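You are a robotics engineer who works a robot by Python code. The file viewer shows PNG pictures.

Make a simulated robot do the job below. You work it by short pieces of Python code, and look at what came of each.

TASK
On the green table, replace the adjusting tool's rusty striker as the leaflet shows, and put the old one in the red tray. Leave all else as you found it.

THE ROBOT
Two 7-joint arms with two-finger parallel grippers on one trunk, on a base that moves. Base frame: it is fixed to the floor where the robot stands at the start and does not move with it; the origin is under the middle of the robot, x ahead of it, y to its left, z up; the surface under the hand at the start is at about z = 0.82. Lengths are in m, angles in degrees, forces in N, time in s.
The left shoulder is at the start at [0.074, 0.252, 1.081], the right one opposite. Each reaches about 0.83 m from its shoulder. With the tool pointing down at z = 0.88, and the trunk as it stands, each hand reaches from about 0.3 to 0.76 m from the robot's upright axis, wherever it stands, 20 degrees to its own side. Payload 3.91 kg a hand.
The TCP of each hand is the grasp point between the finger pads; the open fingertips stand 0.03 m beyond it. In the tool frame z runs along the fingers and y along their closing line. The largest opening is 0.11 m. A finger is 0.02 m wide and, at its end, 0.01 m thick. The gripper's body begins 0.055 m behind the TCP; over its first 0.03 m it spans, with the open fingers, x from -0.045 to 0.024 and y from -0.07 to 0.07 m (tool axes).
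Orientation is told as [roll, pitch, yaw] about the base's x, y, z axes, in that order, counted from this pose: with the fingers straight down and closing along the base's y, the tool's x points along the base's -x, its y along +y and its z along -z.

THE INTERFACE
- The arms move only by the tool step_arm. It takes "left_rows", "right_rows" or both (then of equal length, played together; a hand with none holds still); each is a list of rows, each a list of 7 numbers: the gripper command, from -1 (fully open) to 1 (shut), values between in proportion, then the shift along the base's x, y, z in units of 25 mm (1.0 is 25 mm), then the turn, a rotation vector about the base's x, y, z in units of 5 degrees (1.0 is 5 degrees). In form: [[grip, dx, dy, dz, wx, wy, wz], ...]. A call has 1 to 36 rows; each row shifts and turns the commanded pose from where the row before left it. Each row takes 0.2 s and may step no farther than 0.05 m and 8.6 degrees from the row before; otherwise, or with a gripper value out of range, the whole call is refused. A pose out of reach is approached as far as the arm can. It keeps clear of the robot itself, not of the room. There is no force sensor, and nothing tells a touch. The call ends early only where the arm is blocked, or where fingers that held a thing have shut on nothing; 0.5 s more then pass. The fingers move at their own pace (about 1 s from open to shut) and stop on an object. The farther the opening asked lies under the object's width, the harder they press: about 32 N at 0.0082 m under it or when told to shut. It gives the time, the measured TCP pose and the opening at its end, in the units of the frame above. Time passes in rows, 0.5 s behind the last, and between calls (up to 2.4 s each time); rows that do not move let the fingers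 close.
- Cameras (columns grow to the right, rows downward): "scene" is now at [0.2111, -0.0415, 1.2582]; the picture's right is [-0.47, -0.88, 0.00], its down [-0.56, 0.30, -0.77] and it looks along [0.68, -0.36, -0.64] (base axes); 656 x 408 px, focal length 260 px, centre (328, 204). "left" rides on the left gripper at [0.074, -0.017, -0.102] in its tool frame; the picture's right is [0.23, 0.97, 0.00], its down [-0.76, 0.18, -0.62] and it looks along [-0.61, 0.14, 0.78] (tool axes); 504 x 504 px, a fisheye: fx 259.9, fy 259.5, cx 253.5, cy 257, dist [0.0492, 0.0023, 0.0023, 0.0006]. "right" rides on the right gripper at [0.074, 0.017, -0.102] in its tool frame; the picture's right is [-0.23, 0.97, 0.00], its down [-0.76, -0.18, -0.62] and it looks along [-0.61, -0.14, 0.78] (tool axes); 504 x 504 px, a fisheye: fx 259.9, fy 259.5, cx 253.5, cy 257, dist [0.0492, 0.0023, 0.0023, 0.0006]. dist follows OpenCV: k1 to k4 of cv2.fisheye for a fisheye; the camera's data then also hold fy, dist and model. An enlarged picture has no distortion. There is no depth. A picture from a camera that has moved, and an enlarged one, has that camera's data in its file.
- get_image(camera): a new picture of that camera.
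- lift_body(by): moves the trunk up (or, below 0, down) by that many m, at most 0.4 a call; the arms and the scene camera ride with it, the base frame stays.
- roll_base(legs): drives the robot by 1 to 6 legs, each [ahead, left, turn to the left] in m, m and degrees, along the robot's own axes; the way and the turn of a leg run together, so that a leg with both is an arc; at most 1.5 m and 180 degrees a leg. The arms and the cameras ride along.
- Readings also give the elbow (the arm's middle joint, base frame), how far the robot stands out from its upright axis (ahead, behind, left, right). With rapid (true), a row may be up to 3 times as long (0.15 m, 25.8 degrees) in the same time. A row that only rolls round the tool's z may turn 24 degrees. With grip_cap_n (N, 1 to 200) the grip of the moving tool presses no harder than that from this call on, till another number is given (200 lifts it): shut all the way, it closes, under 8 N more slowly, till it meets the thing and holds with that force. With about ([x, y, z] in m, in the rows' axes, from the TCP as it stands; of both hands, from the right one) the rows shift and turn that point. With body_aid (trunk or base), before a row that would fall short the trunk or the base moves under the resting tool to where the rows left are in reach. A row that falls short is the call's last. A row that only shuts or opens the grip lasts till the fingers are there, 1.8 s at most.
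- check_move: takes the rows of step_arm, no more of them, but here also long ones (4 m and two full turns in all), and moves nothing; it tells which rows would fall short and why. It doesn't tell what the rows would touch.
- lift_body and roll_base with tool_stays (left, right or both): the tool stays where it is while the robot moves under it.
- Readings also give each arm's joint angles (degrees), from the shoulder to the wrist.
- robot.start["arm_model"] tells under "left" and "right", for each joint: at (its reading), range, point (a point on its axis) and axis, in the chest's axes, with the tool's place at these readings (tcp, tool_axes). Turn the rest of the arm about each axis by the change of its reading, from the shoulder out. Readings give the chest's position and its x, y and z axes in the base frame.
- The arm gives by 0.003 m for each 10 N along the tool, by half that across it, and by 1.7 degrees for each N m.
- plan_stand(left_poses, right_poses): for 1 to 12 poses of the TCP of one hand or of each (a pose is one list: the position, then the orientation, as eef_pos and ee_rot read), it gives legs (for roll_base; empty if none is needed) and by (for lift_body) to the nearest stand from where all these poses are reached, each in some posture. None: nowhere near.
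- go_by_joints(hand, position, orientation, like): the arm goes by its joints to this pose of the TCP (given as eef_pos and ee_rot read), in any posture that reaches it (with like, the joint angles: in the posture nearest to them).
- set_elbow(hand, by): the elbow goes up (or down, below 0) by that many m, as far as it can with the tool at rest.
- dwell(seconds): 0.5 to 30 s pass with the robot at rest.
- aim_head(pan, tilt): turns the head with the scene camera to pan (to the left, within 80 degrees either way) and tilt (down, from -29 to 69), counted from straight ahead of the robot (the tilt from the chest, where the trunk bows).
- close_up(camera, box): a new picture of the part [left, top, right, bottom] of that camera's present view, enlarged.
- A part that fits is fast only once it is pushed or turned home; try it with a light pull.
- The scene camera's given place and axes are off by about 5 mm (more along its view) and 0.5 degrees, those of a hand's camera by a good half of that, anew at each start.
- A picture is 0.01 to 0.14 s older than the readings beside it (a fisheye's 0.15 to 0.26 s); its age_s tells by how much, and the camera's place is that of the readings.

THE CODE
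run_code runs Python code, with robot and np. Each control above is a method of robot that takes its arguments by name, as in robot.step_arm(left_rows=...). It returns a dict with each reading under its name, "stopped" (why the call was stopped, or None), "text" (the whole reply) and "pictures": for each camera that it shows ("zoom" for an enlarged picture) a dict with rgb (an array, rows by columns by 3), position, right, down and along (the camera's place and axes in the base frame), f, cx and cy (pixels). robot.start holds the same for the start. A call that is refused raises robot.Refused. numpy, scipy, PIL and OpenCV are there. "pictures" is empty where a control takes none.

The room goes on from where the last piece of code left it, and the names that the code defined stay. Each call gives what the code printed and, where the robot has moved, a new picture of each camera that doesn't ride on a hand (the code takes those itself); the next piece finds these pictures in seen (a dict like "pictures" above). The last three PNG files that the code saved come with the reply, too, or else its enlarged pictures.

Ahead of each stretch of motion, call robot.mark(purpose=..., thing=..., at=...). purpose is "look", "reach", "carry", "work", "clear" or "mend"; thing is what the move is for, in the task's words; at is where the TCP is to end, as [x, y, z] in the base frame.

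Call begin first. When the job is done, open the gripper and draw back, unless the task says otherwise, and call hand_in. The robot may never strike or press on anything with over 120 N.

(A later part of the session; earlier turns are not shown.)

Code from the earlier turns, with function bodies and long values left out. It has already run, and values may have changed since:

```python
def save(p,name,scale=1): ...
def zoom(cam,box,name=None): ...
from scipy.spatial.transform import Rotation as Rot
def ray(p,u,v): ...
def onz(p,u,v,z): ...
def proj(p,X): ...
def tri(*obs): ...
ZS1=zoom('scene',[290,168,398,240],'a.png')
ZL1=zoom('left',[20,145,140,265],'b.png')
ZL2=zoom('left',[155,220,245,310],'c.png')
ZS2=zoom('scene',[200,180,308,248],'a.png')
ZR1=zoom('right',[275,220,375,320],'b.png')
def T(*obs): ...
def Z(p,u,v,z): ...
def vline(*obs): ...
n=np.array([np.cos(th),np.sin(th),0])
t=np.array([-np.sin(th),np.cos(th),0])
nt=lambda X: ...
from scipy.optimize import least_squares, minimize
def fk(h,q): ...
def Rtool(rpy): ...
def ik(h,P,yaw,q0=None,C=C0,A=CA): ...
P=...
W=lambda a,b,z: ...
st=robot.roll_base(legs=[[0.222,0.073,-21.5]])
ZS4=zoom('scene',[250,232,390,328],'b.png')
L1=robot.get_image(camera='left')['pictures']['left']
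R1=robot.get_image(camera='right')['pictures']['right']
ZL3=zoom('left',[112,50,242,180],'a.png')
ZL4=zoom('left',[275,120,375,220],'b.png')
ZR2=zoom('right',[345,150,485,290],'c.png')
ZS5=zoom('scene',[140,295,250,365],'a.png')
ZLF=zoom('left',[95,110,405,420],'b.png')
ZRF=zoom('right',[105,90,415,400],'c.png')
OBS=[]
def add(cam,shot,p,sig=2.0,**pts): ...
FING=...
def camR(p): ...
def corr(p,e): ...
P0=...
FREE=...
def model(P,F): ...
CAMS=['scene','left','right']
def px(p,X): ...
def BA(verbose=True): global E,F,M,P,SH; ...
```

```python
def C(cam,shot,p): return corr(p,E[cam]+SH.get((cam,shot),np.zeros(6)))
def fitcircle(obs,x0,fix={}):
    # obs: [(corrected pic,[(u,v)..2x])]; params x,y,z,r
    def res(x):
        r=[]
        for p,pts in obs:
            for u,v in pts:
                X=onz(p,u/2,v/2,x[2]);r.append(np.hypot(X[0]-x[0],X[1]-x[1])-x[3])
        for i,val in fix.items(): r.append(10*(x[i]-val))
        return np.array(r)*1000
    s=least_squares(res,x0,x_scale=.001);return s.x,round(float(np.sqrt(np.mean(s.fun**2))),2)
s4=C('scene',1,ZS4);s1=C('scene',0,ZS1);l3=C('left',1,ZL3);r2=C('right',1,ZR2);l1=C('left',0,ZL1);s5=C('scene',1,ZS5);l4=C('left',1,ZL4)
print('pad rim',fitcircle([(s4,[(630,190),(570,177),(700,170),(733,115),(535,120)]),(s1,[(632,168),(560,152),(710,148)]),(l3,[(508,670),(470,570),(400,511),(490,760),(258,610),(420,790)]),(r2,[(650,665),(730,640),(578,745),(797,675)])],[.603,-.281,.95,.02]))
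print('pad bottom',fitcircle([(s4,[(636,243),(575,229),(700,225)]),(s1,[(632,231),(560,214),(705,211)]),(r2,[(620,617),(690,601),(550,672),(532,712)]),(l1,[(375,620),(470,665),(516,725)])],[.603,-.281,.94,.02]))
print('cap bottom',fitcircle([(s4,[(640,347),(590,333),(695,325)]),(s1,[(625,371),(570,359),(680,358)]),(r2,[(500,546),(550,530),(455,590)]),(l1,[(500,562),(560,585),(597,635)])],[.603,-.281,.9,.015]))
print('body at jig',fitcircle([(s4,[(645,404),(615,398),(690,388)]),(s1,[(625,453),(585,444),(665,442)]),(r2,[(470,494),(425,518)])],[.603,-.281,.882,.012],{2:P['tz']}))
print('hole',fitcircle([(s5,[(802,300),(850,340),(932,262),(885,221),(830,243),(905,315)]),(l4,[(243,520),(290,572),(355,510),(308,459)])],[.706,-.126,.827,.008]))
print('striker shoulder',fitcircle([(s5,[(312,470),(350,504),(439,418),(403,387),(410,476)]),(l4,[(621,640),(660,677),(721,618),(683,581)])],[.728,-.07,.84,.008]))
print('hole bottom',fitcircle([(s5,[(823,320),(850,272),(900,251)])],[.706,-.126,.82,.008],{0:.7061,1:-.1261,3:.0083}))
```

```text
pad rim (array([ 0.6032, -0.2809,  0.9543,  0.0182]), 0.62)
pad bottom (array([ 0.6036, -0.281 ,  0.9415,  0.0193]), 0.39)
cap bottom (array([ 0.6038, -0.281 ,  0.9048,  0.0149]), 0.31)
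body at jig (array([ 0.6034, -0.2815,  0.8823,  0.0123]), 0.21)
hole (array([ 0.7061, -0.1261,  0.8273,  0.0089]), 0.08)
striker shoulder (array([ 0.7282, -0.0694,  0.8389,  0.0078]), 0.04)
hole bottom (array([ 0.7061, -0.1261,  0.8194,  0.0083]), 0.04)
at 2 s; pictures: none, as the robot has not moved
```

```python
from scipy.interpolate import PchipInterpolator
CMD={'left':dict(p=np.array([0.6555,-0.1945,1.0772]),yaw=-21.5,g=-1.0),'right':dict(p=np.array([0.4379,-0.4239,1.0296]),yaw=-21.5,g=-1.0)}
CAMOFF={'left':np.array([0.074,-0.017,-0.102]),'right':np.array([0.074,0.017,-0.102])}
for h,p in (('left',L1),('right',R1)):
    q=fk(h,st[h+'_joint angles'])[0]
    print(h,st[h+'_eef_pos'],p['position']-Rtool(st[h+'_ee_rot'])@CAMOFF[h],np.array(st['chest axes']).T@q+st['chest position'])
G=lambda w: float(np.clip(1-w/0.055,-1,1))
def path(h,wps,N=None,yaw=None,g=None,vmax=0.036,rad=0.03,gat=0.0):
    """poses (pos,yaw,g) along a polyline with rounded corners and eased timing"""
    c=CMD[h] if isinstance(h,str) else dict(p=h[0],yaw=h[1],g=h[2])
    pts=[np.array(c['p'],float)]+[np.array(w,float) for w in wps];dense=[pts[0]]
    for i in range(1,len(pts)-1):
        a,b,d=pts[i-1],pts[i],pts[i+1];la,ld=np.linalg.norm(b-a),np.linalg.norm(d-b)
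        rr=rad[i-1] if isinstance(rad,(list,tuple)) else rad
        ra,rd=rr if isinstance(rr,(list,tuple)) else (rr,rr)
        A=b+(a-b)/la*min(ra,la*(0.95 if i==1 else .5));D=b+(d-b)/ld*min(rd,ld*(0.95 if i==len(pts)-2 else .5))
        for s in np.linspace(0,1,15): dense.append((1-s)**2*A+2*s*(1-s)*b+s*s*D)
    dense.append(pts[-1]);dense=np.array(dense);S=np.r_[0,np.cumsum(np.linalg.norm(np.diff(dense,axis=0),axis=1))]
    if N is None: N=max(2,int(np.ceil(S[-1]*1.5/vmax)))
    y1=c['yaw'] if yaw is None else yaw;out=[]
    for k in range(1,N+1):
        u=k/N;s=u*u*(3-2*u)
        out.append((np.array([np.interp(s*S[-1],S,dense[:,j]) for j in range(3)]),c['yaw']+(y1-c['yaw'])*s,c['g'] if (g is None or u<=gat) else g))
    return out
def hold(h,N=1,g=None):
    c=CMD[h] if isinstance(h,str) else dict(p=h[0],yaw=h[1],g=h[2])
    return [(np.array(c['p']),c['yaw'],c['g'] if g is None else g)]*N
def torows(h,poses):
    p,y=CMD[h]['p'],CMD[h]['yaw'];rows=[]
    for q,yy,g in poses:
        rows.append([float(g),*map(float,(q-p)/0.025),0.,0.,float((yy-y)/5)]);p,y=q,yy
    return rows
LOG=[]
def go(left=None,right=None,check=False,**kw):
    global st
    d={h:list(v) for h,v in (('left',left),('right',right)) if v};N=max(map(len,d.values()))
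    for h in d: d[h]+=[d[h][-1]]*(N-len(d[h]))
    args={h+'_rows':torows(h,d[h]) for h in d}
    if check: print(robot.check_move(**args)['text']);return
    st=robot.step_arm(**args,**kw)
    for h in d: CMD[h]=dict(p=d[h][-1][0],yaw=d[h][-1][1],g=d[h][-1][2])
    print('t',st['time'],'rows',N,'stopped',st['stopped'],'chest',st.get('chest position'))
    if st['stopped']: print(st['text'])
    for h in ('left','right'):
        print(' ',h,'cmd',CMD[h]['p'],'meas-cmd mm',np.round((np.array(st[h+'_eef_pos'])-CMD[h]['p'])*1000,1),st[h+'_ee_rot'],'w',st[h+'_width'],st[h+'_joint angles'])
    LOG.append(({h:dict(CMD[h]) for h in CMD},{k:v for k,v in st.items() if k!='pictures'}))
    return st
AX=np.array([0.6034,-0.2811]);A=lambda z,d=(0,0):np.r_[AX+d,z]
pl=path('left',[A(1.04),A(1.0)],g=G(0.06))
go(left=pl,check=True)
robot.mark(purpose='reach',thing='teal pad of the adjusting tool',at=A(0.973).tolist())
go(left=pl);print(st['text'])
```

```text
left [0.6548, -0.1934, 1.0767] [ 0.656  -0.196   1.0772] [ 0.655  -0.1941  1.0785]
right [0.4376, -0.4244, 1.0296] [ 0.4382 -0.4235  1.0297] [ 0.4379 -0.4239  1.0291]
left hand would fall short: row 4 (row 4: the arm would meet the robot's body; short by 0.022 m and 0.0 degrees; the last pose is in reach with the trunk moved by 0.05 m; with body_aid the robot looks for a place from which the rows are in reach)
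t 3.4 rows 6 stopped None chest [0.2833, 0.0086, 1.0906]
  left cmd [ 0.6034 -0.2811  1.    ] meas-cmd mm [12.4 24.8 46.1] [0.0, 0.0, -21.5] w 0.0602 [138.9, -9.8, -84.3, 67.7, -74.5, 98.8, -100.4]
  right cmd [ 0.4379 -0.4239  1.0296] meas-cmd mm [-0.2  0.   0.4] [-0.1, 0.0, -21.5] w 0.1103 [24.5, 117.8, 21.8, 129.1, 120.1, -83.0, 44.2]
time: 3.4
left_eef_pos: [0.6158, -0.2563, 1.0461]
left_ee_rot: [0.0, 0.0, -21.5]
left_width: 0.0602
left_joint angles: [138.9, -9.8, -84.3, 67.7, -74.5, 98.8, -100.4]
left_elbow: [0.6448, 0.0449, 1.1791]
left hand out of reach, approached as far as the arm can: row 4 (row 4: the arm would meet the robot's body; short by 0.022 m and 0.0 degrees)
right_eef_pos: [0.4377, -0.4239, 1.03]
right_ee_rot: [-0.1, 0.0, -21.5]
right_width: 0.1103
right_joint angles: [24.5, 117.8, 21.8, 129.1, 120.1, -83.0, 44.2]
right_elbow: [0.1439, -0.5176, 1.2401]
left joints allow a turn about the tool's z of: [70.0, -10.0]
trunk travel left (down, up): [-0.344, 0.17]
robot x, y, heading: [0.2275, 0.0283, -21.6]
stands out: [0.509, 0.308, 0.316, 0.621]
chest position: [0.2833, 0.0086, 1.0906]
chest axes: [[0.7965, -0.3139, -0.5167], [0.3665, 0.9304, -0.0003], [0.4809, -0.1891, 0.8562]]
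head pan, tilt: [-28.1, 39.5]
at 3 s; pictures: scene
```

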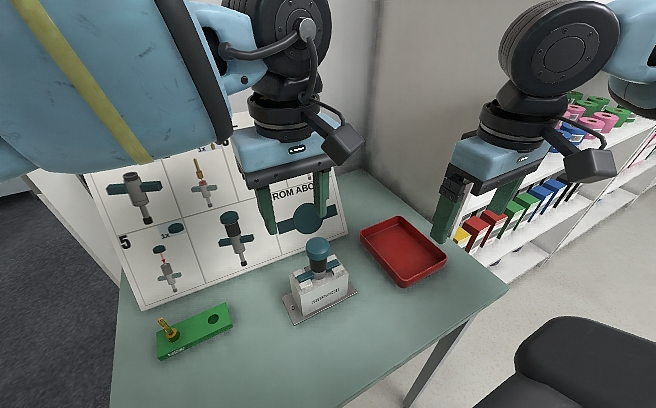

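```python
L2=robot.get_image(camera='left')['pictures']['left']
est=[np.array(st['left_eef_pos']),L2['position']-Rtool(st['left_ee_rot'])@CAMOFF['left'],np.array(st['chest axes']).T@fk('left',st['left_joint angles'])[0]+st['chest position']];print(est)
CMD['left']['p']=np.mean(est,axis=0)
def chk(h,wps,yaw=None):
    r=robot.check_move(**{h+'_rows':torows(h,path(h,wps,yaw=yaw,rad=0.01))});return r
for z in (1.02,1.0,0.97,0.945):
    print('L',z,chk('left',[A(z)])['text'])
print('L low first',chk('left',[[0.615,-0.245,1.0],A(1.0),A(0.945)])['text'])
for z in (1.02,1.0,0.97,0.945):
    print('R',z,chk('right',[A(z)],yaw=-10)['text'])
r=chk('right',[A(1.0)],yaw=-10);print(r.keys())
```

```text
[array([ 0.6158, -0.2563,  1.0461]), array([ 0.6167, -0.2567,  1.0473]), array([ 0.6151, -0.2579,  1.0469])]
L 1.02 left hand would fall short: row 1, 2 (row 1: the arm would meet the robot's body; short by 0.019 m and 0.0 degrees; the last pose is in reach with the trunk moved by 0.05 m; with body_aid the robot looks for a place from which the rows are in reach)
L 1.0 left hand would fall short: row 2, 3 (row 2: the arm would meet the robot's body; short by 0.025 m and 0.0 degrees; the last pose is in reach with the trunk moved by 0.05 m; with body_aid the robot looks for a place from which the rows are in reach)
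L 0.97 left hand would fall short: row 3, 4 (row 3: the arm would meet the robot's body; short by 0.008 m and 0.0 degrees; the last pose is in reach with the trunk moved by 0.05 m; with body_aid the robot looks for a place from which the rows are in reach)
L 0.945 every row is in reach
L low first left hand would fall short: row 4 (row 4: the arm would meet the robot's body; short by 0.009 m and 0.0 degrees; another posture of the arm reaches the last pose; with body_aid the robot looks for a place from which the rows are in reach)
R 1.02 right hand would fall short: row 7, 8, 9, 10 (row 7: the arm would meet the other arm; short by 0.016 m and 1.0 degrees; the last pose is in reach with the trunk moved by -0.15 m; with body_aid the robot looks for a place from which the rows are in reach)
R 1.0 right hand would fall short: row 7, 8, 9, 10 (row 7: the arm would meet the other arm; short by 0.026 m and 1.0 degrees; the last pose is in reach with the trunk moved by 0.15 m; with body_aid the robot looks for a place from which the rows are in reach)
R 0.97 right hand would fall short: row 7, 8, 9, 10 (row 7: the arm would meet the other arm; short by 0.03 m and 2.0 degrees; the last pose is in reach with the trunk moved by 0.15 m; with body_aid the robot looks for a place from which the rows are in reach)
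R 0.945 right hand would fall short: row 7, 8, 9, 10 (row 7: the arm would meet the other arm; short by 0.031 m and 2.0 degrees; the last pose is in reach with the trunk moved by 0.1 m; with body_aid the robot looks for a place from which the rows are in reach)
dict_keys(['stopped', 'text', 'right hand would fall short', 'pictures'])
at 3 s; pictures: scene
```

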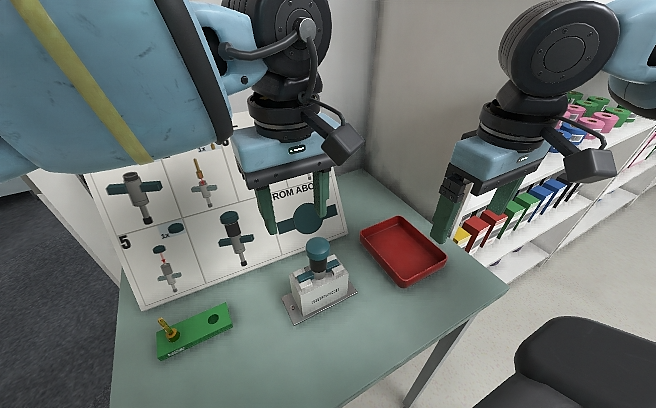

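```python
bxy=np.array([0.2273,0.0282,0]);
rf=lambda X:np.array([(X-bxy)@n,(X-bxy)@t,X[2]])
print(rf(A(1.0)))
for bow,cx in ((31,0.057),(25,0.045),(20,0.035)):
    Ah=Rot.from_euler('y',bow,degrees=True).as_matrix();Ch=np.array([cx,0,1.141])
    print(bow)
    for h,nm,X,yaw in (('left','lo',A(0.945),0),('left','hi',A(1.01),0),('right','lo',A(0.945),10),('right','hi',A(1.01),10),('right','tray',W(0.66,-0.24,0.89),10),('right','park',W(0.575,-0.14,0.86),10)):
        q,e,mar,el=ik(h,rf(X),yaw,C=Ch,A=Ah);print('  ',h,nm,np.round(q),round(e,4),round(mar),np.round(el,2))
```

```text
[ 0.4633 -0.1499  1.    ]
31
   left lo [125. -13. -94.  70. -84.  86. -98.] 0.0 10 [0.39 0.15 1.15]
   left hi [ 136.  -13.  -96.   68.  -73.   87. -100.] 0.0 10 [0.38 0.15 1.21]
   right lo [-43. 143.  71. 113.  98. -77.  63.] 0.0 4 [ 0.35 -0.43  1.2 ]
   right hi [-40. 142.  79. 112. 104. -85.  62.] 0.0 5 [ 0.34 -0.43  1.22]
   right tray [-34. 117.  50. 114.  93. -70.  36.] 0.0 30 [ 0.24 -0.54  1.18]
   right park [-40. 125.  50. 133.  82. -65.  66.] 0.0 11 [ 0.28 -0.51  1.18]
25
   left lo [ 119.  -13.  -95.   67.  -85.   86. -100.] 0.0 10 [0.38 0.15 1.15]
   left hi [ 129.  -14.  -96.   65.  -74.   87. -102.] 0.0 9 [0.37 0.14 1.21]
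   right lo [-46. 145.  67. 111. 101. -74.  61.] 0.0 2 [ 0.34 -0.42  1.22]
   right hi [-42. 144.  74. 110. 106. -82.  60.] 0.0 3 [ 0.33 -0.43  1.23]
   right tray [-38. 120.  46. 111.  96. -67.  35.] 0.0 27 [ 0.24 -0.53  1.2 ]
   right park [-42. 128.  46. 131.  84. -62.  65.] 0.0 13 [ 0.28 -0.5   1.2 ]
20
   left lo [ 113.  -14.  -95.   64.  -85.   87. -102.] 0.0 9 [0.37 0.14 1.15]
   left hi [ 124.  -14.  -97.   63.  -74.   87. -104.] 0.0 9 [0.36 0.14 1.21]
   right lo [-49. 147.  63. 109. 103. -71.  59.] 0.0 0 [ 0.33 -0.41  1.23]
   right hi [-45. 145.  70. 108. 108. -79.  57.] 0.0 2 [ 0.32 -0.42  1.25]
   right tray [-40. 123.  41. 109.  99. -63.  34.] 0.0 24 [ 0.24 -0.52  1.21]
   right park [-45. 130.  43. 129.  85. -59.  64.] 0.0 15 [ 0.27 -0.49  1.21]
at 3 s; pictures: none, as the robot has not moved
```

```python
def ok(left=None,right=None):
    d={h:list(v) for h,v in (('left',left),('right',right)) if v};N=max(map(len,d.values()))
    for h in d: d[h]+=[d[h][-1]]*(N-len(d[h]))
    r=robot.check_move(**{h+'_rows':torows(h,d[h]) for h in d});return ('every row is in reach' in r['text']) and 'short' not in r['text'],r['text']
def updown(h,o,yaw,pre=[]):
    a=pre+path(h,[A(1.005)+o],yaw=yaw);a+=path(a[-1],[A(0.945)+o]);a+=path(a[-1],[A(1.005)+o]);return a
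import time;t0=time.time()
for dz in (0,0.03):
  print('dz',dz)
  for dn in (0,0.03,0.06):
    s=''
    for dt in (0.01,0,-0.01,-0.02,-0.03,-0.04,-0.05,-0.06):
        o=-W(dn,dt,dz)
        l=ok(left=updown('left',o,-21.5))[0]
        r=ok(left=path('left',[W(0.6,0.25,1.0)]),right=updown('right',o,-10,hold('right',6)))[0]
        s+=f" {dt:+.2f}:{'L' if l else '-'}{'R' if r else '-'}"
    print(' dn',dn,s)
print(time.time()-t0)
```

```text
dz 0
 dn 0  +0.01:-R +0.00:-R -0.01:LR -0.02:LR -0.03:LR -0.04:L- -0.05:L- -0.06:L-
 dn 0.03  +0.01:-R +0.00:-R -0.01:LR -0.02:LR -0.03:LR -0.04:LR -0.05:L- -0.06:L-
 dn 0.06  +0.01:-R +0.00:-R -0.01:LR -0.02:LR -0.03:LR -0.04:LR -0.05:L- -0.06:L-
dz 0.03
 dn 0  +0.01:-R +0.00:-R -0.01:LR -0.02:LR -0.03:LR -0.04:L- -0.05:L- -0.06:L-
 dn 0.03  +0.01:-R +0.00:LR -0.01:LR -0.02:LR -0.03:LR -0.04:LR -0.05:L- -0.06:L-
 dn 0.06  +0.01:-R +0.00:LR -0.01:LR -0.02:LR -0.03:LR -0.04:LR -0.05:LR -0.06:L-
25.86878204345703
at 3 s; pictures: scene
```

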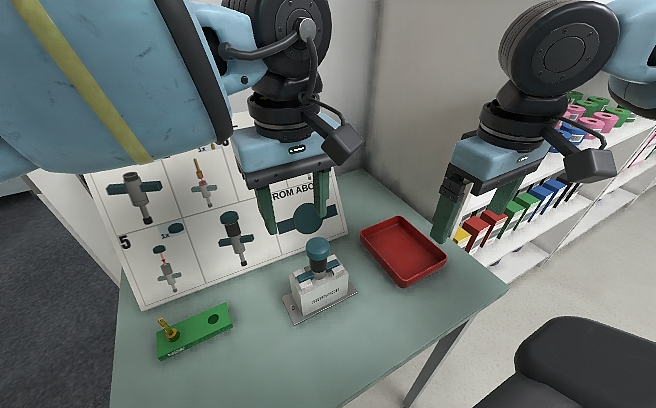

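```python
robot.mark(purpose='reach',thing='teal pad of the adjusting tool',at=A(0.973).tolist())
st=robot.roll_base(legs=[[0.015,-0.025,0]]);print(st['text'])
def est_pose(h):
    p=robot.get_image(camera=h)['pictures'][h]
    e=[np.array(st[h+'_eef_pos']),p['position']-Rtool(st[h+'_ee_rot'])@CAMOFF[h],np.array(st['chest axes']).T@fk(h,st[h+'_joint angles'])[0]+st['chest position']]
    print(h,e);return np.mean(e,axis=0),p
CMD['left']['p'],L2=est_pose('left');CMD['right']['p'],R2=est_pose('right')
for h in CMD: CMD[h]['yaw']=st[h+'_ee_rot'][2]
def zat(cam,X,half,name=None,base=None):
    p=robot.get_image(camera=cam)['pictures'][cam] if base is None else base
    u,v=proj(corr(p,E[cam]),X);H,Wd=p['rgb'].shape[:2];hx=half*Wd/H
    u=np.clip(u,hx,Wd-hx);v=np.clip(v,half,H-half)
    return zoom(cam,[u-hx,v-half,u+hx,v+half],name)
ZL5=zat('left',A(0.89),85,'a.png');ZR3=zat('right',A(0.89),70,'b.png');ZS6=zat('scene',A(0.89),52,'c.png')
print(ok(left=updown('left',0,-21.5)));print(ok(left=path('left',[W(0.6,0.25,1.0)]),right=updown('right',0,-10,hold('right',6))))
```

```text
time: 4.6
left_eef_pos: [0.6206, -0.2857, 1.0476]
left_ee_rot: [0.0, 0.0, -21.5]
left_width: 0.0602
left_joint angles: [138.9, -9.7, -84.3, 67.8, -74.6, 98.8, -100.4]
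left_elbow: [0.6473, 0.0166, 1.1825]
right_eef_pos: [0.4428, -0.4528, 1.027]
right_ee_rot: [-0.1, 0.0, -21.5]
right_width: 0.1103
right_joint angles: [24.5, 117.8, 21.8, 129.1, 120.1, -83.0, 44.2]
right_elbow: [0.1483, -0.5448, 1.2404]
trunk travel left (down, up): [-0.344, 0.17]
robot x, y, heading: [0.2361, 0.0013, -21.6]
stands out: [0.509, 0.307, 0.315, 0.622]
chest position: [0.2879, -0.0209, 1.0897]
chest axes: [[0.7965, -0.3134, -0.517], [0.3665, 0.9304, 0.0005], [0.4809, -0.1899, 0.856]]
head pan, tilt: [-28.2, 39.5]
left [array([ 0.6206, -0.2857,  1.0476]), array([ 0.6212, -0.2864,  1.0467]), array([ 0.6204, -0.287 ,  1.0458])]
right [array([ 0.4428, -0.4528,  1.027 ]), array([ 0.4428, -0.4524,  1.0286]), array([ 0.4418, -0.4532,  1.0273])]
(True, 'every row is in reach')
(True, 'every row is in reach')
at 5 s; pictures: scene, a.png, b.png, c.png
```

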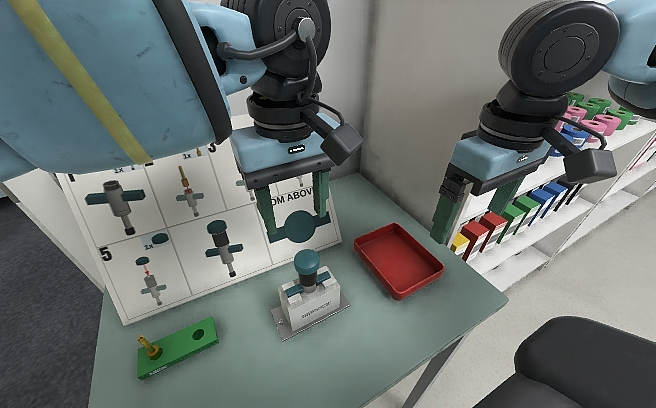

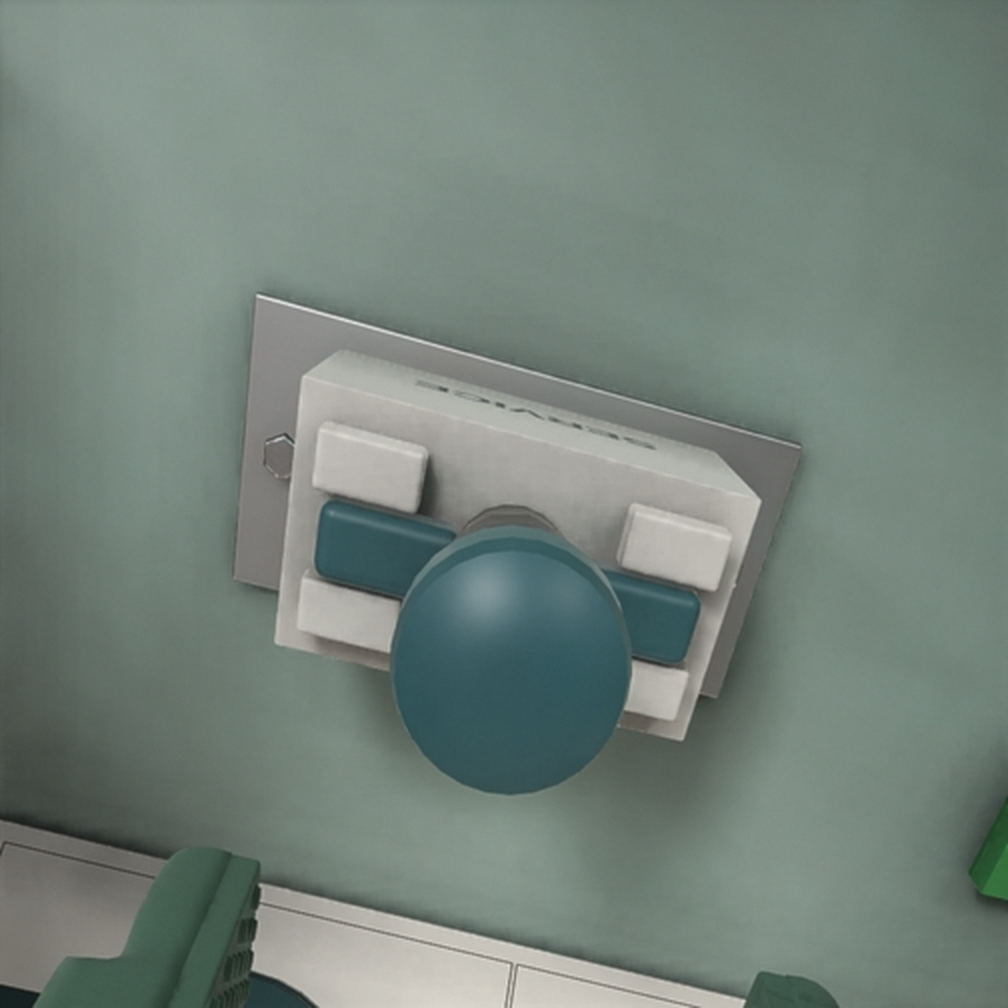

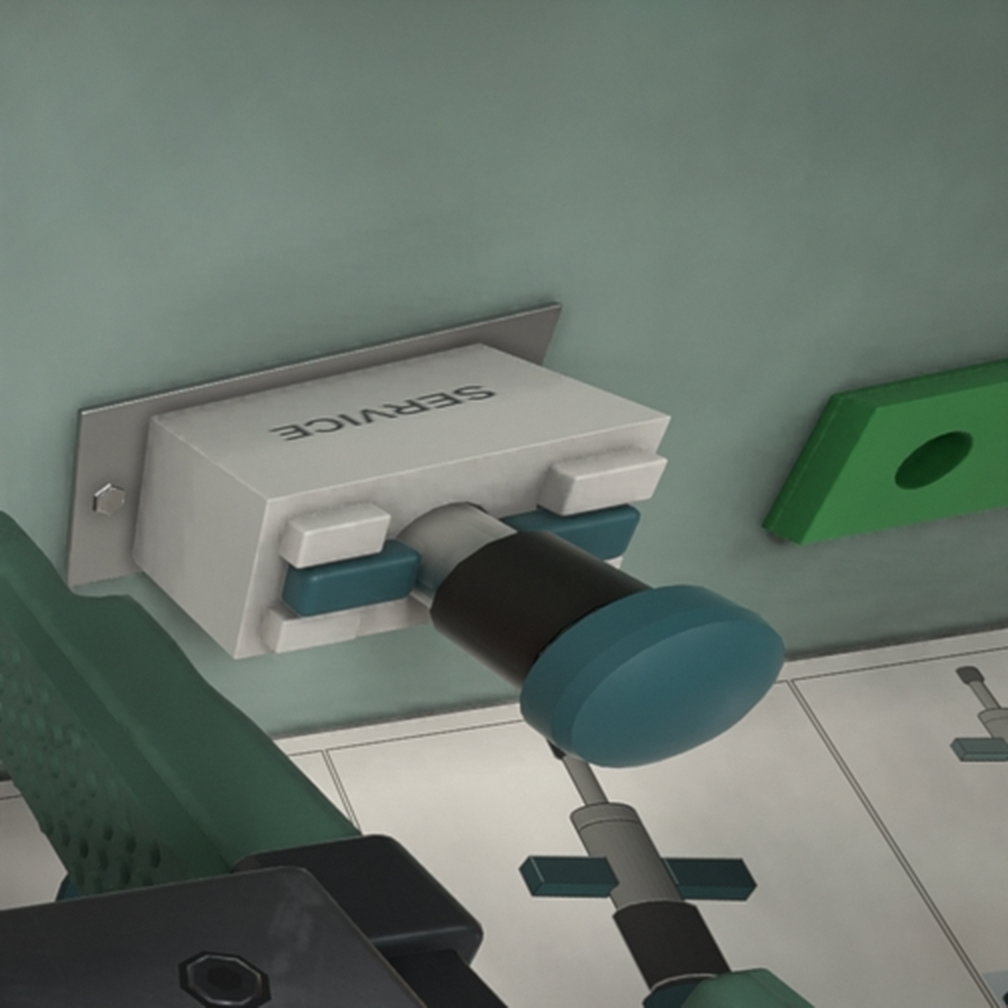

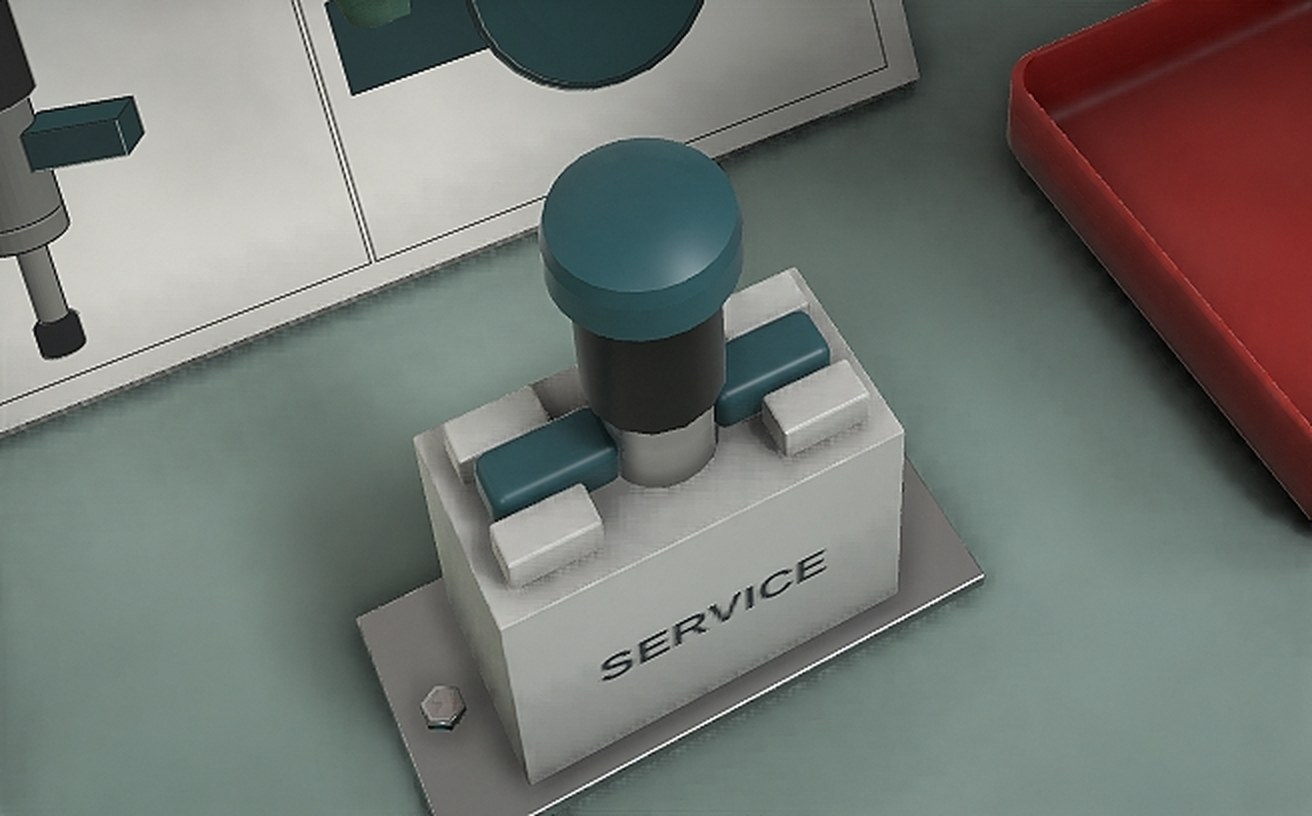

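```python
add('left',2,ZL5,pFR=(257,294),pFL=(802,446),pBL=(717,698),pBR=(234,579),bFR=(340,350),bFL=(715,452),tFR=(302,377),tFL=(762,499),tBL=(683,741),tBR=(274,643),iBR=(4,842))
add('right',2,ZR3,pFR=(80,411),pFL=(561,305),pBR=(68,588),bFR=(153,419),bFL=(481,344),bBR=(133,561),tFR=(268,499),tFL=(671,417),tBR=(234,658),gBR=(801,544),hole=(933,461))
add('scene',2,ZS6,pFR=(983,576),pBL=(357,620),bFR=(898,593),bFL=(531,785),tFR=(904,433),tFL=(502,627),tBL=(414,438),tBR=(795,267),lBR=(919,77),iBR=(887,66))
BA()
AX=np.array([P['jx'],P['jy']])+[0.0002,0];dz=P['tz']-0.8823;print(AX,dz)
_go=go
def go(left=None,right=None,**kw):
    o,tx=ok(left,right)
    if not o: raise RuntimeError(tx)
    return _go(left,right,**kw)
ZPAD=0.9415+dz+0.031
robot.mark(purpose='reach',thing='teal pad of the adjusting tool',at=A(ZPAD).tolist())
go(left=path('left',[A(1.01),A(ZPAD)],yaw=-21.5,N=5))
def views(X,hl=(85,50,40),cams=('left','right','scene')):
    return [zat(c,X,h,nm) for c,h,nm in zip(cams,hl,('a.png','b.png','c.png'))]
V1=views(A(0.93),(110,65,50))
```

```text
{'jx': (0.6025, 0.0007), 'jy': (-0.2809, 0.0005), 'ja': (-0.3664, 0.0021), 'pz': (0.8184, 0.0014), 'pa': (0.0298, 0.0001), 'pb': (0.0649, 0.0002), 'ba': (0.0238, 0.0001), 'bb': (0.0451, 0.0001), 'tz': (0.8827, 0.0013), 'gx': (0.7159, 0.001), 'gy': (-0.0981, 0.0007), 'ga': (-0.3668, 0.0026), 'gz': (0.8279, 0.0015), 'g1': (0.0218, 0.0001), 'g2': (0.0552, 0.0002)}
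{'tip': array([ 0.7271, -0.0699,  0.8843]), 'sh': array([ 0.727 , -0.0699,  0.8399]), 'hole': array([ 0.7051, -0.1263,  0.8279]), 'lBR': array([ 0.6566, -0.4418,  0.8201]), 'iBR': array([ 0.6628, -0.4347,  0.8263]), 'lBL': array([ 0.8225, -0.0525,  0.8179]), 'iBL': array([ 0.8205, -0.0624,  0.8254])}
{'scene': array([-0.0033,  0.001 ,  0.0028,  0.0086,  0.0004,  0.0023]), 'left': array([ 0.0021, -0.0022,  0.0065, -0.004 , -0.0019, -0.0065]), 'right': array([-0.0022, -0.0009, -0.0029,  0.0089, -0.0019, -0.003 ])} [0.0092 0.0296]
rms 0.5450275209120864
left 0 bFR [ 2.034  -0.7516]
right 0 bFR [-1.275  -1.9301]
right 2 pFR [1.8219 1.32  ]
fing [ 0.5818  0.3381  0.1421  0.1187  0.9508 -1.4748 -0.1431 -0.081  -0.1407
  0.3073  0.3149  0.4634 -0.6689  1.2877 -0.686  -0.4393]
[ 0.6027 -0.2809] 0.0004195188155610152
t 6.1 rows 5 stopped None chest [0.2883, -0.0205, 1.0899]
  left cmd [ 0.6027 -0.2809  0.9729] meas-cmd mm [-0.3  0.4  0.8] [0.0, 0.0, -21.5] w 0.0602 [132.6, -8.0, -88.6, 77.5, -78.9, 92.2, -94.2]
  right cmd [ 0.4424 -0.4528  1.0276] meas-cmd mm [0.2 0.4 0.7] [-0.1, 0.0, -21.5] w 0.1103 [24.5, 117.8, 21.8, 129.1, 120.1, -83.0, 44.2]
at 6 s; pictures: scene, a.png, b.png, c.png
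```

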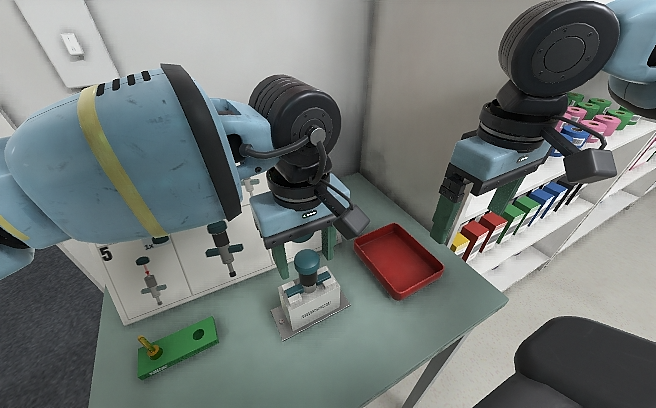

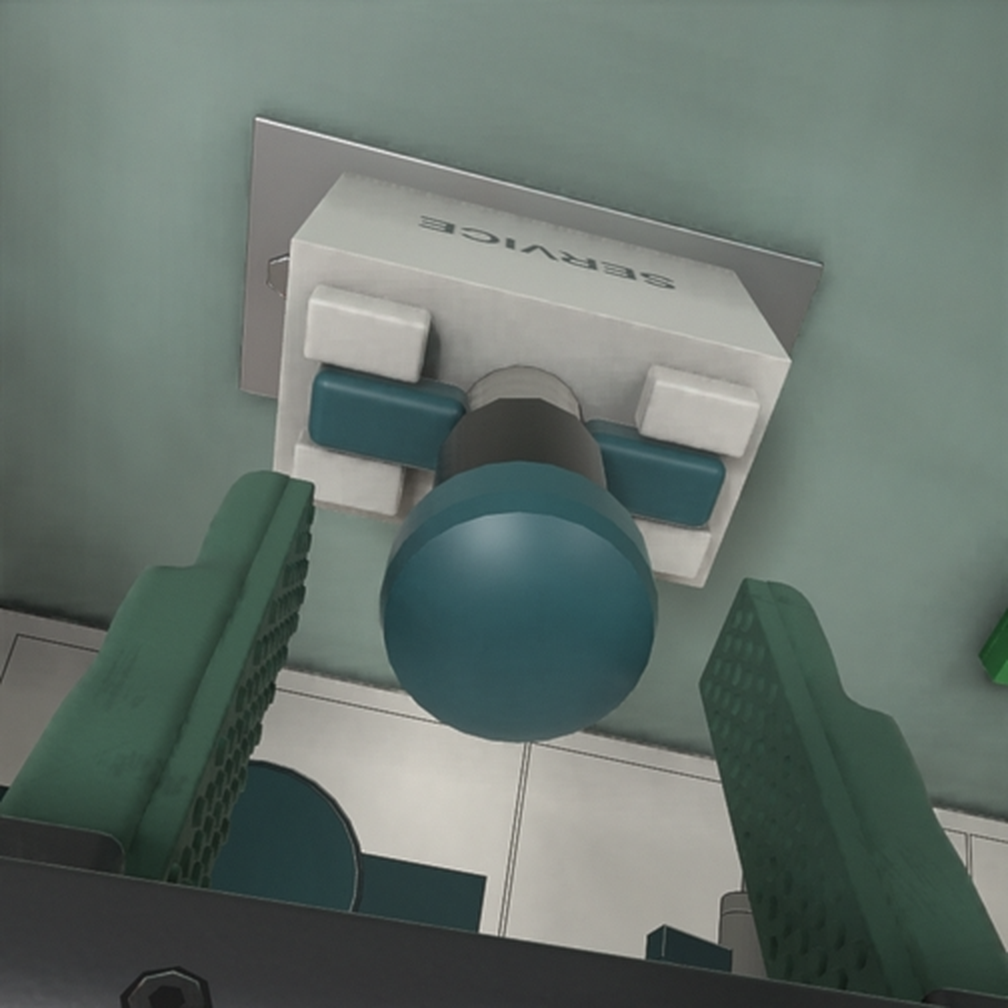

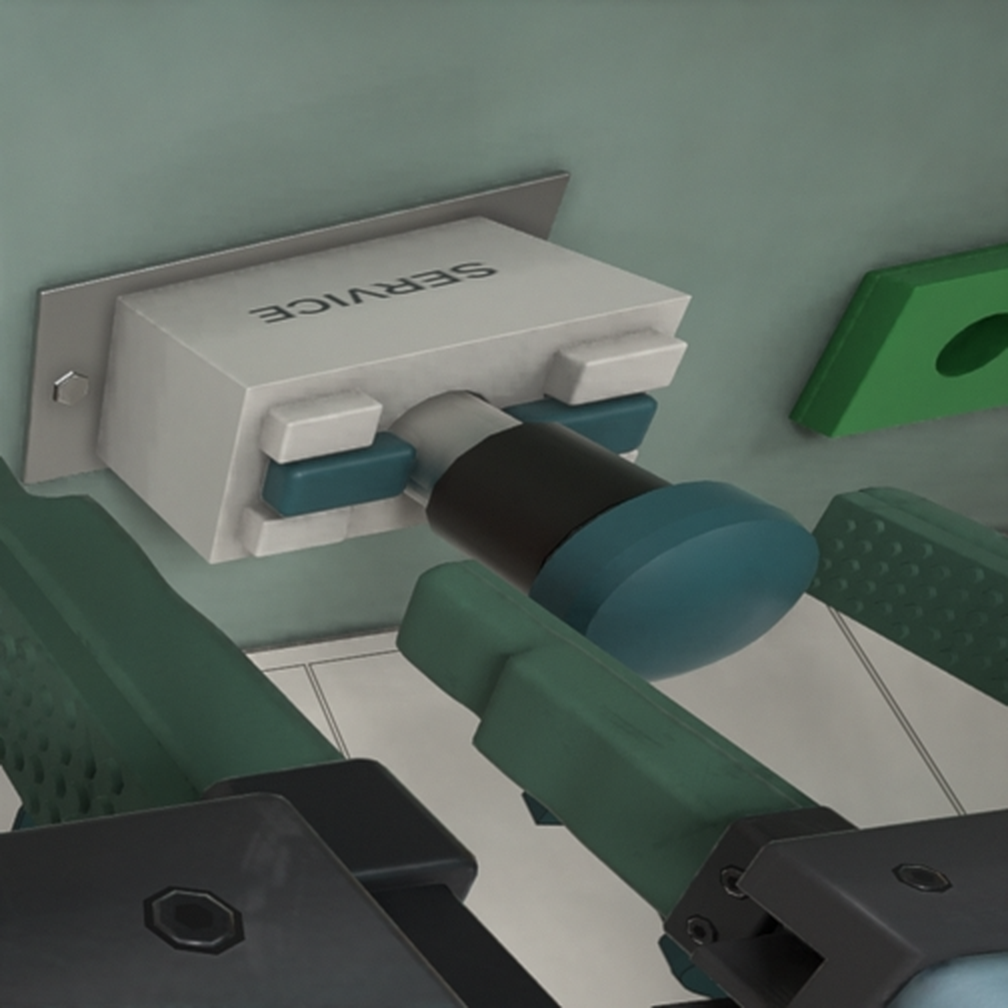

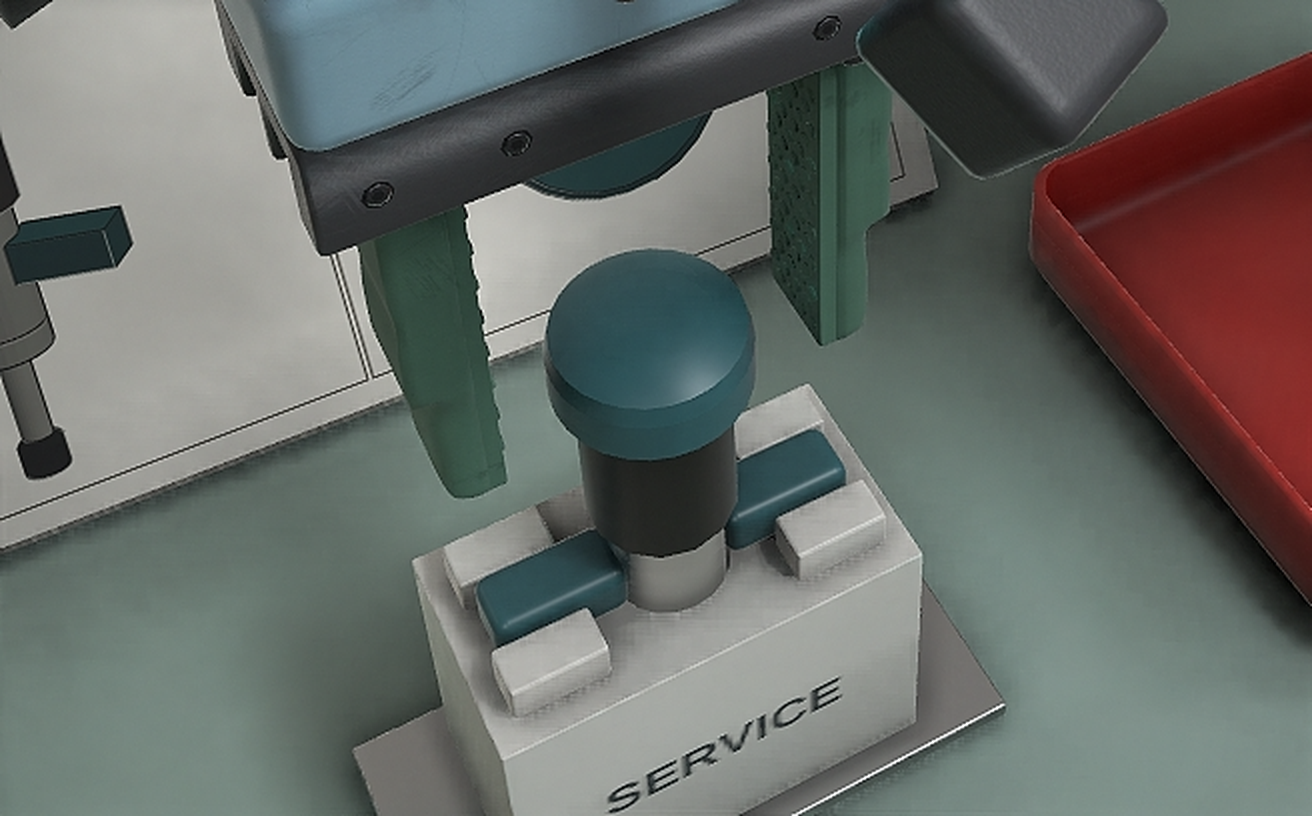

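```python
def reg(cam,p,**pts):
    def res(e):
        q=corr(p,E[cam]+e);return np.r_[np.ravel([(px(q,M[k])-uv)/1.2 for k,uv in pts.items()]),e/np.r_[[.0006]*3,[.0015]*3]]
    s=least_squares(res,np.zeros(6),x_scale=.001);print('reg',cam,s.x,'rms',np.sqrt(np.mean(s.fun[:-6]**2)).round(2));return corr(p,E[cam]+s.x)
o1=dict(pFR=(256,118),pFL=(823,264),pBR=(240,390),bFR=(344,173),bFL=(732,271),tFR=(291,238),tFL=(791,361),tBL=(703,588))
l=reg('left',V1[0],**o1)
r=reg('right',V1[1],pFR=(40,292),pFL=(570,174),pBR=(23,484),bFR=(119,299),bFL=(483,216),tFR=(246,388),tFL=(691,296),tBR=(211,563))
s=reg('scene',V1[2],pFR=(1004,705),pBL=(353,749),bFR=(915,723),tFR=(922,556),tFL=(504,758),tBL=(412,561),tBR=(808,383))
a=tri((l,313/2,484/2),(s,821/2,346/2));b=tri((l,745/2,578/2),(s,507/2,482/2),(r,834/2,496/2));print(a,b)
c=(a[0]+b[0])/2;print('mid near corners rel axis n,t',nt(c-A(0)),c[2],'gap',np.linalg.norm(a[0]-b[0]))
print('far',nt(onz(s,772/2,275/2,c[2])-A(0)),nt(onz(l,699/2,686/2,c[2])-A(0)))
print('pad bottom',fitcircle([(s,[(650,460),(590,445),(715,441)]),(l,[(520,461),(450,480),(600,487)]),(r,[(620,505),(700,482),(545,565)])],[.603,-.281,.94,.02]))
print('pad rim',fitcircle([(s,[(648,409),(580,392),(720,383),(650,249)]),(l,[(520,512),(430,538),(610,546),(520,742),(420,707),(620,705)]),(r,[(660,552),(750,520),(590,622),(760,625)])],[.603,-.281,.95,.02]))
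```

```text
reg left [-0.0014  0.0002  0.0012 -0.0001 -0.0012  0.    ] rms 0.72
reg right [ 0.0003 -0.0003  0.0006 -0.0006 -0.0005 -0.0006] rms 1.46
reg scene [ 0.     -0.0001  0.0002  0.0009  0.0001 -0.0003] rms 0.85
(array([ 0.5836, -0.3061,  0.9402]), [9.353339773949015e-05, 9.353339773930694e-05]) (array([ 0.607 , -0.2483,  0.9394]), [0.00043135676553871026, 0.0002201508950767321, 0.0004587365925998156])
mid near corners rel axis n,t (np.float64(-0.0082), np.float64(0.0008)) 0.939805063323057 gap 0.062444287054768705
far (np.float64(0.0113), np.float64(-0.0305)) (np.float64(0.0113), np.float64(0.0322))
pad bottom (array([ 0.6025, -0.2806,  0.942 ,  0.019 ]), 0.33)
pad rim (array([ 0.6031, -0.2809,  0.9541,  0.0179]), 0.52)
at 6 s; pictures: none, as the robot has not moved
```

```python
MR={}
for h,sg in (('left',1),('right',-1)):
    al=np.array([-0.607,0.141*sg,0.7822]);al/=np.linalg.norm(al);ri=np.array([0.2263*sg,0.974,0]);ri-=al*(ri@al);ri/=np.linalg.norm(ri);MR[h]=np.array([ri,np.cross(al,ri),al]).T
    CAMOFF[h]=np.array([0.074,-0.0172*sg,-0.102])
def toolof(h,p):
    R=camR(p)@MR[h].T;return p['position']-R@CAMOFF[h],R
add('left',3,V1[0],**o1)
# (seeing cam, shot, pic, hand, hand shot, hand pic, width, pts)
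FG=[('left',1,ZLF,'left',1,ZLF,0.11,FING[0][5]),('right',1,ZRF,'right',1,ZRF,0.11,FING[1][5]),
 ('left',3,V1[0],'left',3,V1[0],0.06,[((1,-1),(313,484)),((1,1),(745,578)),((-1,1),(699,686))]),
 ('scene',2,V1[2],'left',3,V1[0],0.06,[((1,-1),(821,346)),((1,1),(507,482)),((-1,-1),(772,275))]),
 ('right',2,V1[1],'left',3,V1[0],0.06,[((1,1),(834,496))]),
 ('right',1,ZR2,'right',1,ZR2,0.11,[((1,1),(15,425)),((-1,1),(14,565))]),
 ('scene',0,ZS2,'left',0,ZL2,0.11,[((1,-1),(979,314))])]
def BA(verbose=True):
    global P,F,E,SH,M,FD
    shots=sorted({(o[0],o[1]) for o in OBS});pk=list(P0);fk_=list(FREE)
    x0=np.r_[[P[k] for k in pk],np.ravel([F[k] for k in fk_]),np.zeros(18+6*len(shots)),0.009,0.001,0.03]
    def un(x):
        i=len(pk);P=dict(zip(pk,x[:i]));F={k:x[i+3*j:i+3*j+3] for j,k in enumerate(fk_)};i+=3*len(fk_)
        E={c:x[i+6*j:i+6*j+6] for j,c in enumerate(CAMS)};i+=18
        return P,F,E,{s:x[i+6*j:i+6*j+6] for j,s in enumerate(shots)}
    def res(x):
        P,F,E,SH=un(x);M=model(P,F);r=[];cache={}
        for c,s,p,k,u,v,sg in OBS:
            if id(p) not in cache: cache[id(p)]=corr(p,E[c]+SH[(c,s)])
            r+=list((px(cache[id(p)],M[k])-[u,v])/(sg*.7))
        for c,s,p,h,hs,hp,w,pts in FG:
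            q=corr(p,E[c]+SH[(c,s)]);pos,R=toolof(h,corr(hp,SH[(h,hs)]))
            for (sx,sy),uv in pts: r+=list((px(q,pos+R@[sx*x[-3],sy*(w/2+x[-2]),x[-1]])-uv)/2)
        for c in CAMS: r+=list(E[c]/(np.r_[.005,.005,.008,[.009]*3] if c=='scene' else np.r_[.003,.003,.004,[.005]*3]))
        for s in shots: r+=list(SH[s]/np.r_[[.0006]*3,[.0012]*3])
        r+=[(x[-1]-0.03)/0.0003,(F['hole'][2]-P['gz'])/0.0001]
        return np.array(r)
    s=least_squares(res,x0,x_scale=0.001,loss='soft_l1',f_scale=2);P,F,E,SH=un(s.x);M=model(P,F);FD=s.x[-3:]
    cov=np.sqrt(np.diag(np.linalg.inv(s.jac.T@s.jac)))
    if verbose:
        print({k:(round(float(P[k]),4),round(float(cov[i]),4)) for i,k in enumerate(pk)});print(F);print(E,FD)
        r=res(s.x);print('rms',np.sqrt(np.mean(r[:2*len(OBS)]**2)))
        for i,o in enumerate(OBS):
            if np.hypot(*r[2*i:2*i+2])>2.5: print(o[0],o[1],o[3],r[2*i:2*i+2])
        print('fing',np.round(r[2*len(OBS):2*len(OBS)+2*sum(len(f[-1]) for f in FG)],1))
        for k in SH: print(k,SH[k])
BA()
print(toolof('left',corr(V1[0],SH[('left',3)]))[0],CMD['left']['p'])
```

```text
{'jx': (0.6016, 0.0005), 'jy': (-0.2815, 0.0004), 'ja': (-0.3682, 0.0017), 'pz': (0.8223, 0.0008), 'pa': (0.0296, 0.0001), 'pb': (0.0645, 0.0001), 'ba': (0.0237, 0.0001), 'bb': (0.0448, 0.0001), 'tz': (0.8864, 0.0007), 'gx': (0.7148, 0.0007), 'gy': (-0.1, 0.0006), 'ga': (-0.3687, 0.002), 'gz': (0.8316, 0.0009), 'g1': (0.0217, 0.0001), 'g2': (0.0549, 0.0001)}
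{'tip': array([ 0.7259, -0.0719,  0.8878]), 'sh': array([ 0.7258, -0.0719,  0.8436]), 'hole': array([ 0.704 , -0.128 ,  0.8316]), 'lBR': array([ 0.655 , -0.4416,  0.8239]), 'iBR': array([ 0.6612, -0.4344,  0.8302]), 'lBL': array([ 0.8208, -0.0547,  0.8217]), 'iBL': array([ 0.8187, -0.0646,  0.8291])}
{'scene': array([-0.0028, -0.0019,  0.0032,  0.007 ,  0.0018,  0.0032]), 'left': array([ 0.0002, -0.0007,  0.0051, -0.0033, -0.0029, -0.005 ]), 'right': array([-0.0009, -0.0014, -0.005 ,  0.0041, -0.004 , -0.0014])} [0.0097 0.001  0.03  ]
rms 0.7396386662051527
left 0 bFR [ 2.9    -1.2189]
right 0 bFR [-1.6873 -2.3612]
right 2 pFR [2.1993 1.7521]
fing [ 0.1  0.8 -0.4  1.9  1.8 -2.5 -0.4  0.8 -0.7 -0.7  0.7  0.5 -0.2  0.2
 -0.3 -0.9  0.2  0.1  0.  -0.   0.2 -0.5 -0.1 -0.3  0.3 -0.2  0.3 -0.4
 -1.  -1.4  0.1  1.4  0.5 -0.9 -0.  -0.2]
('left', 0) [-0.0004  0.0002  0.0003 -0.0012  0.     -0.0001]
('left', 1) [ 0.0014 -0.0008 -0.0011  0.0014  0.0006  0.0006]
('left', 2) [ 0.0001  0.0001  0.0002 -0.0004 -0.0003  0.0001]
('left', 3) [-0.0003  0.0003  0.0003  0.0001 -0.0004  0.0001]
('right', 0) [-0.0006 -0.0003  0.0002  0.0005 -0.0009 -0.0002]
('right', 1) [-0.0003 -0.0001 -0.0002 -0.     -0.     -0.0001]
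('right', 2) [ 0.0004  0.0004 -0.0001 -0.0003  0.0005  0.0002]
('scene', 0) [ 0.     -0.     -0.0001 -0.0002 -0.0003 -0.    ]
('scene', 1) [-0.      0.0002  0.0001  0.0003  0.0004 -0.0002]
('scene', 2) [-0.     -0.0001  0.      0.     -0.      0.0002]
[ 0.6033 -0.2812  0.9736] [ 0.6027 -0.2809  0.9729]
at 6 s; pictures: none, as the robot has not moved
```

```python
AX=np.array([0.6017,-0.2814]);ZT=0.8195
CMD['left']['p']=np.array([0.6031,-0.2810,0.9736])
ZPAD=0.9763
robot.mark(purpose='reach',thing='teal pad of the adjusting tool',at=A(ZPAD).tolist())
go(left=[(A(ZPAD),-21.5,G(0.046)),(A(ZPAD),-21.5,1.0)])
V2=views(A(0.93),(110,65,50))
robot.mark(purpose='work',thing='teal pad of the adjusting tool',at=A(ZPAD+0.012).tolist())
go(left=path('left',[A(ZPAD+0.012)],N=4))
V3=views(A(0.93),(110,65,50))
```

```text
t 7.4 rows 2 stopped None chest [0.2884, -0.0206, 1.0899]
  left cmd [ 0.6017 -0.2814  0.9763] meas-cmd mm [-0.3  1.3 -1.1] [0.0, -0.1, -21.5] w 0.0369 [132.7, -8.2, -88.5, 77.4, -78.8, 92.4, -94.1]
  right cmd [ 0.4424 -0.4528  1.0276] meas-cmd mm [0.3 0.3 0.7] [-0.1, 0.0, -21.5] w 0.1103 [24.5, 117.8, 21.8, 129.1, 120.1, -83.0, 44.2]
t 8.4 rows 4 stopped None chest [0.2884, -0.0206, 1.0899]
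  left cmd [ 0.6017 -0.2814  0.9883] meas-cmd mm [-0.2  0.9 -0.3] [-0.1, 0.0, -21.4] w 0.0369 [133.7, -8.3, -87.6, 76.7, -78.0, 93.4, -94.4]
  right cmd [ 0.4424 -0.4528  1.0276] meas-cmd mm [0.3 0.3 0.7] [-0.1, 0.0, -21.5] w 0.1103 [24.5, 117.8, 21.8, 129.1, 120.1, -83.0, 44.2]
at 8 s; pictures: scene, a.png, b.png, c.png
```

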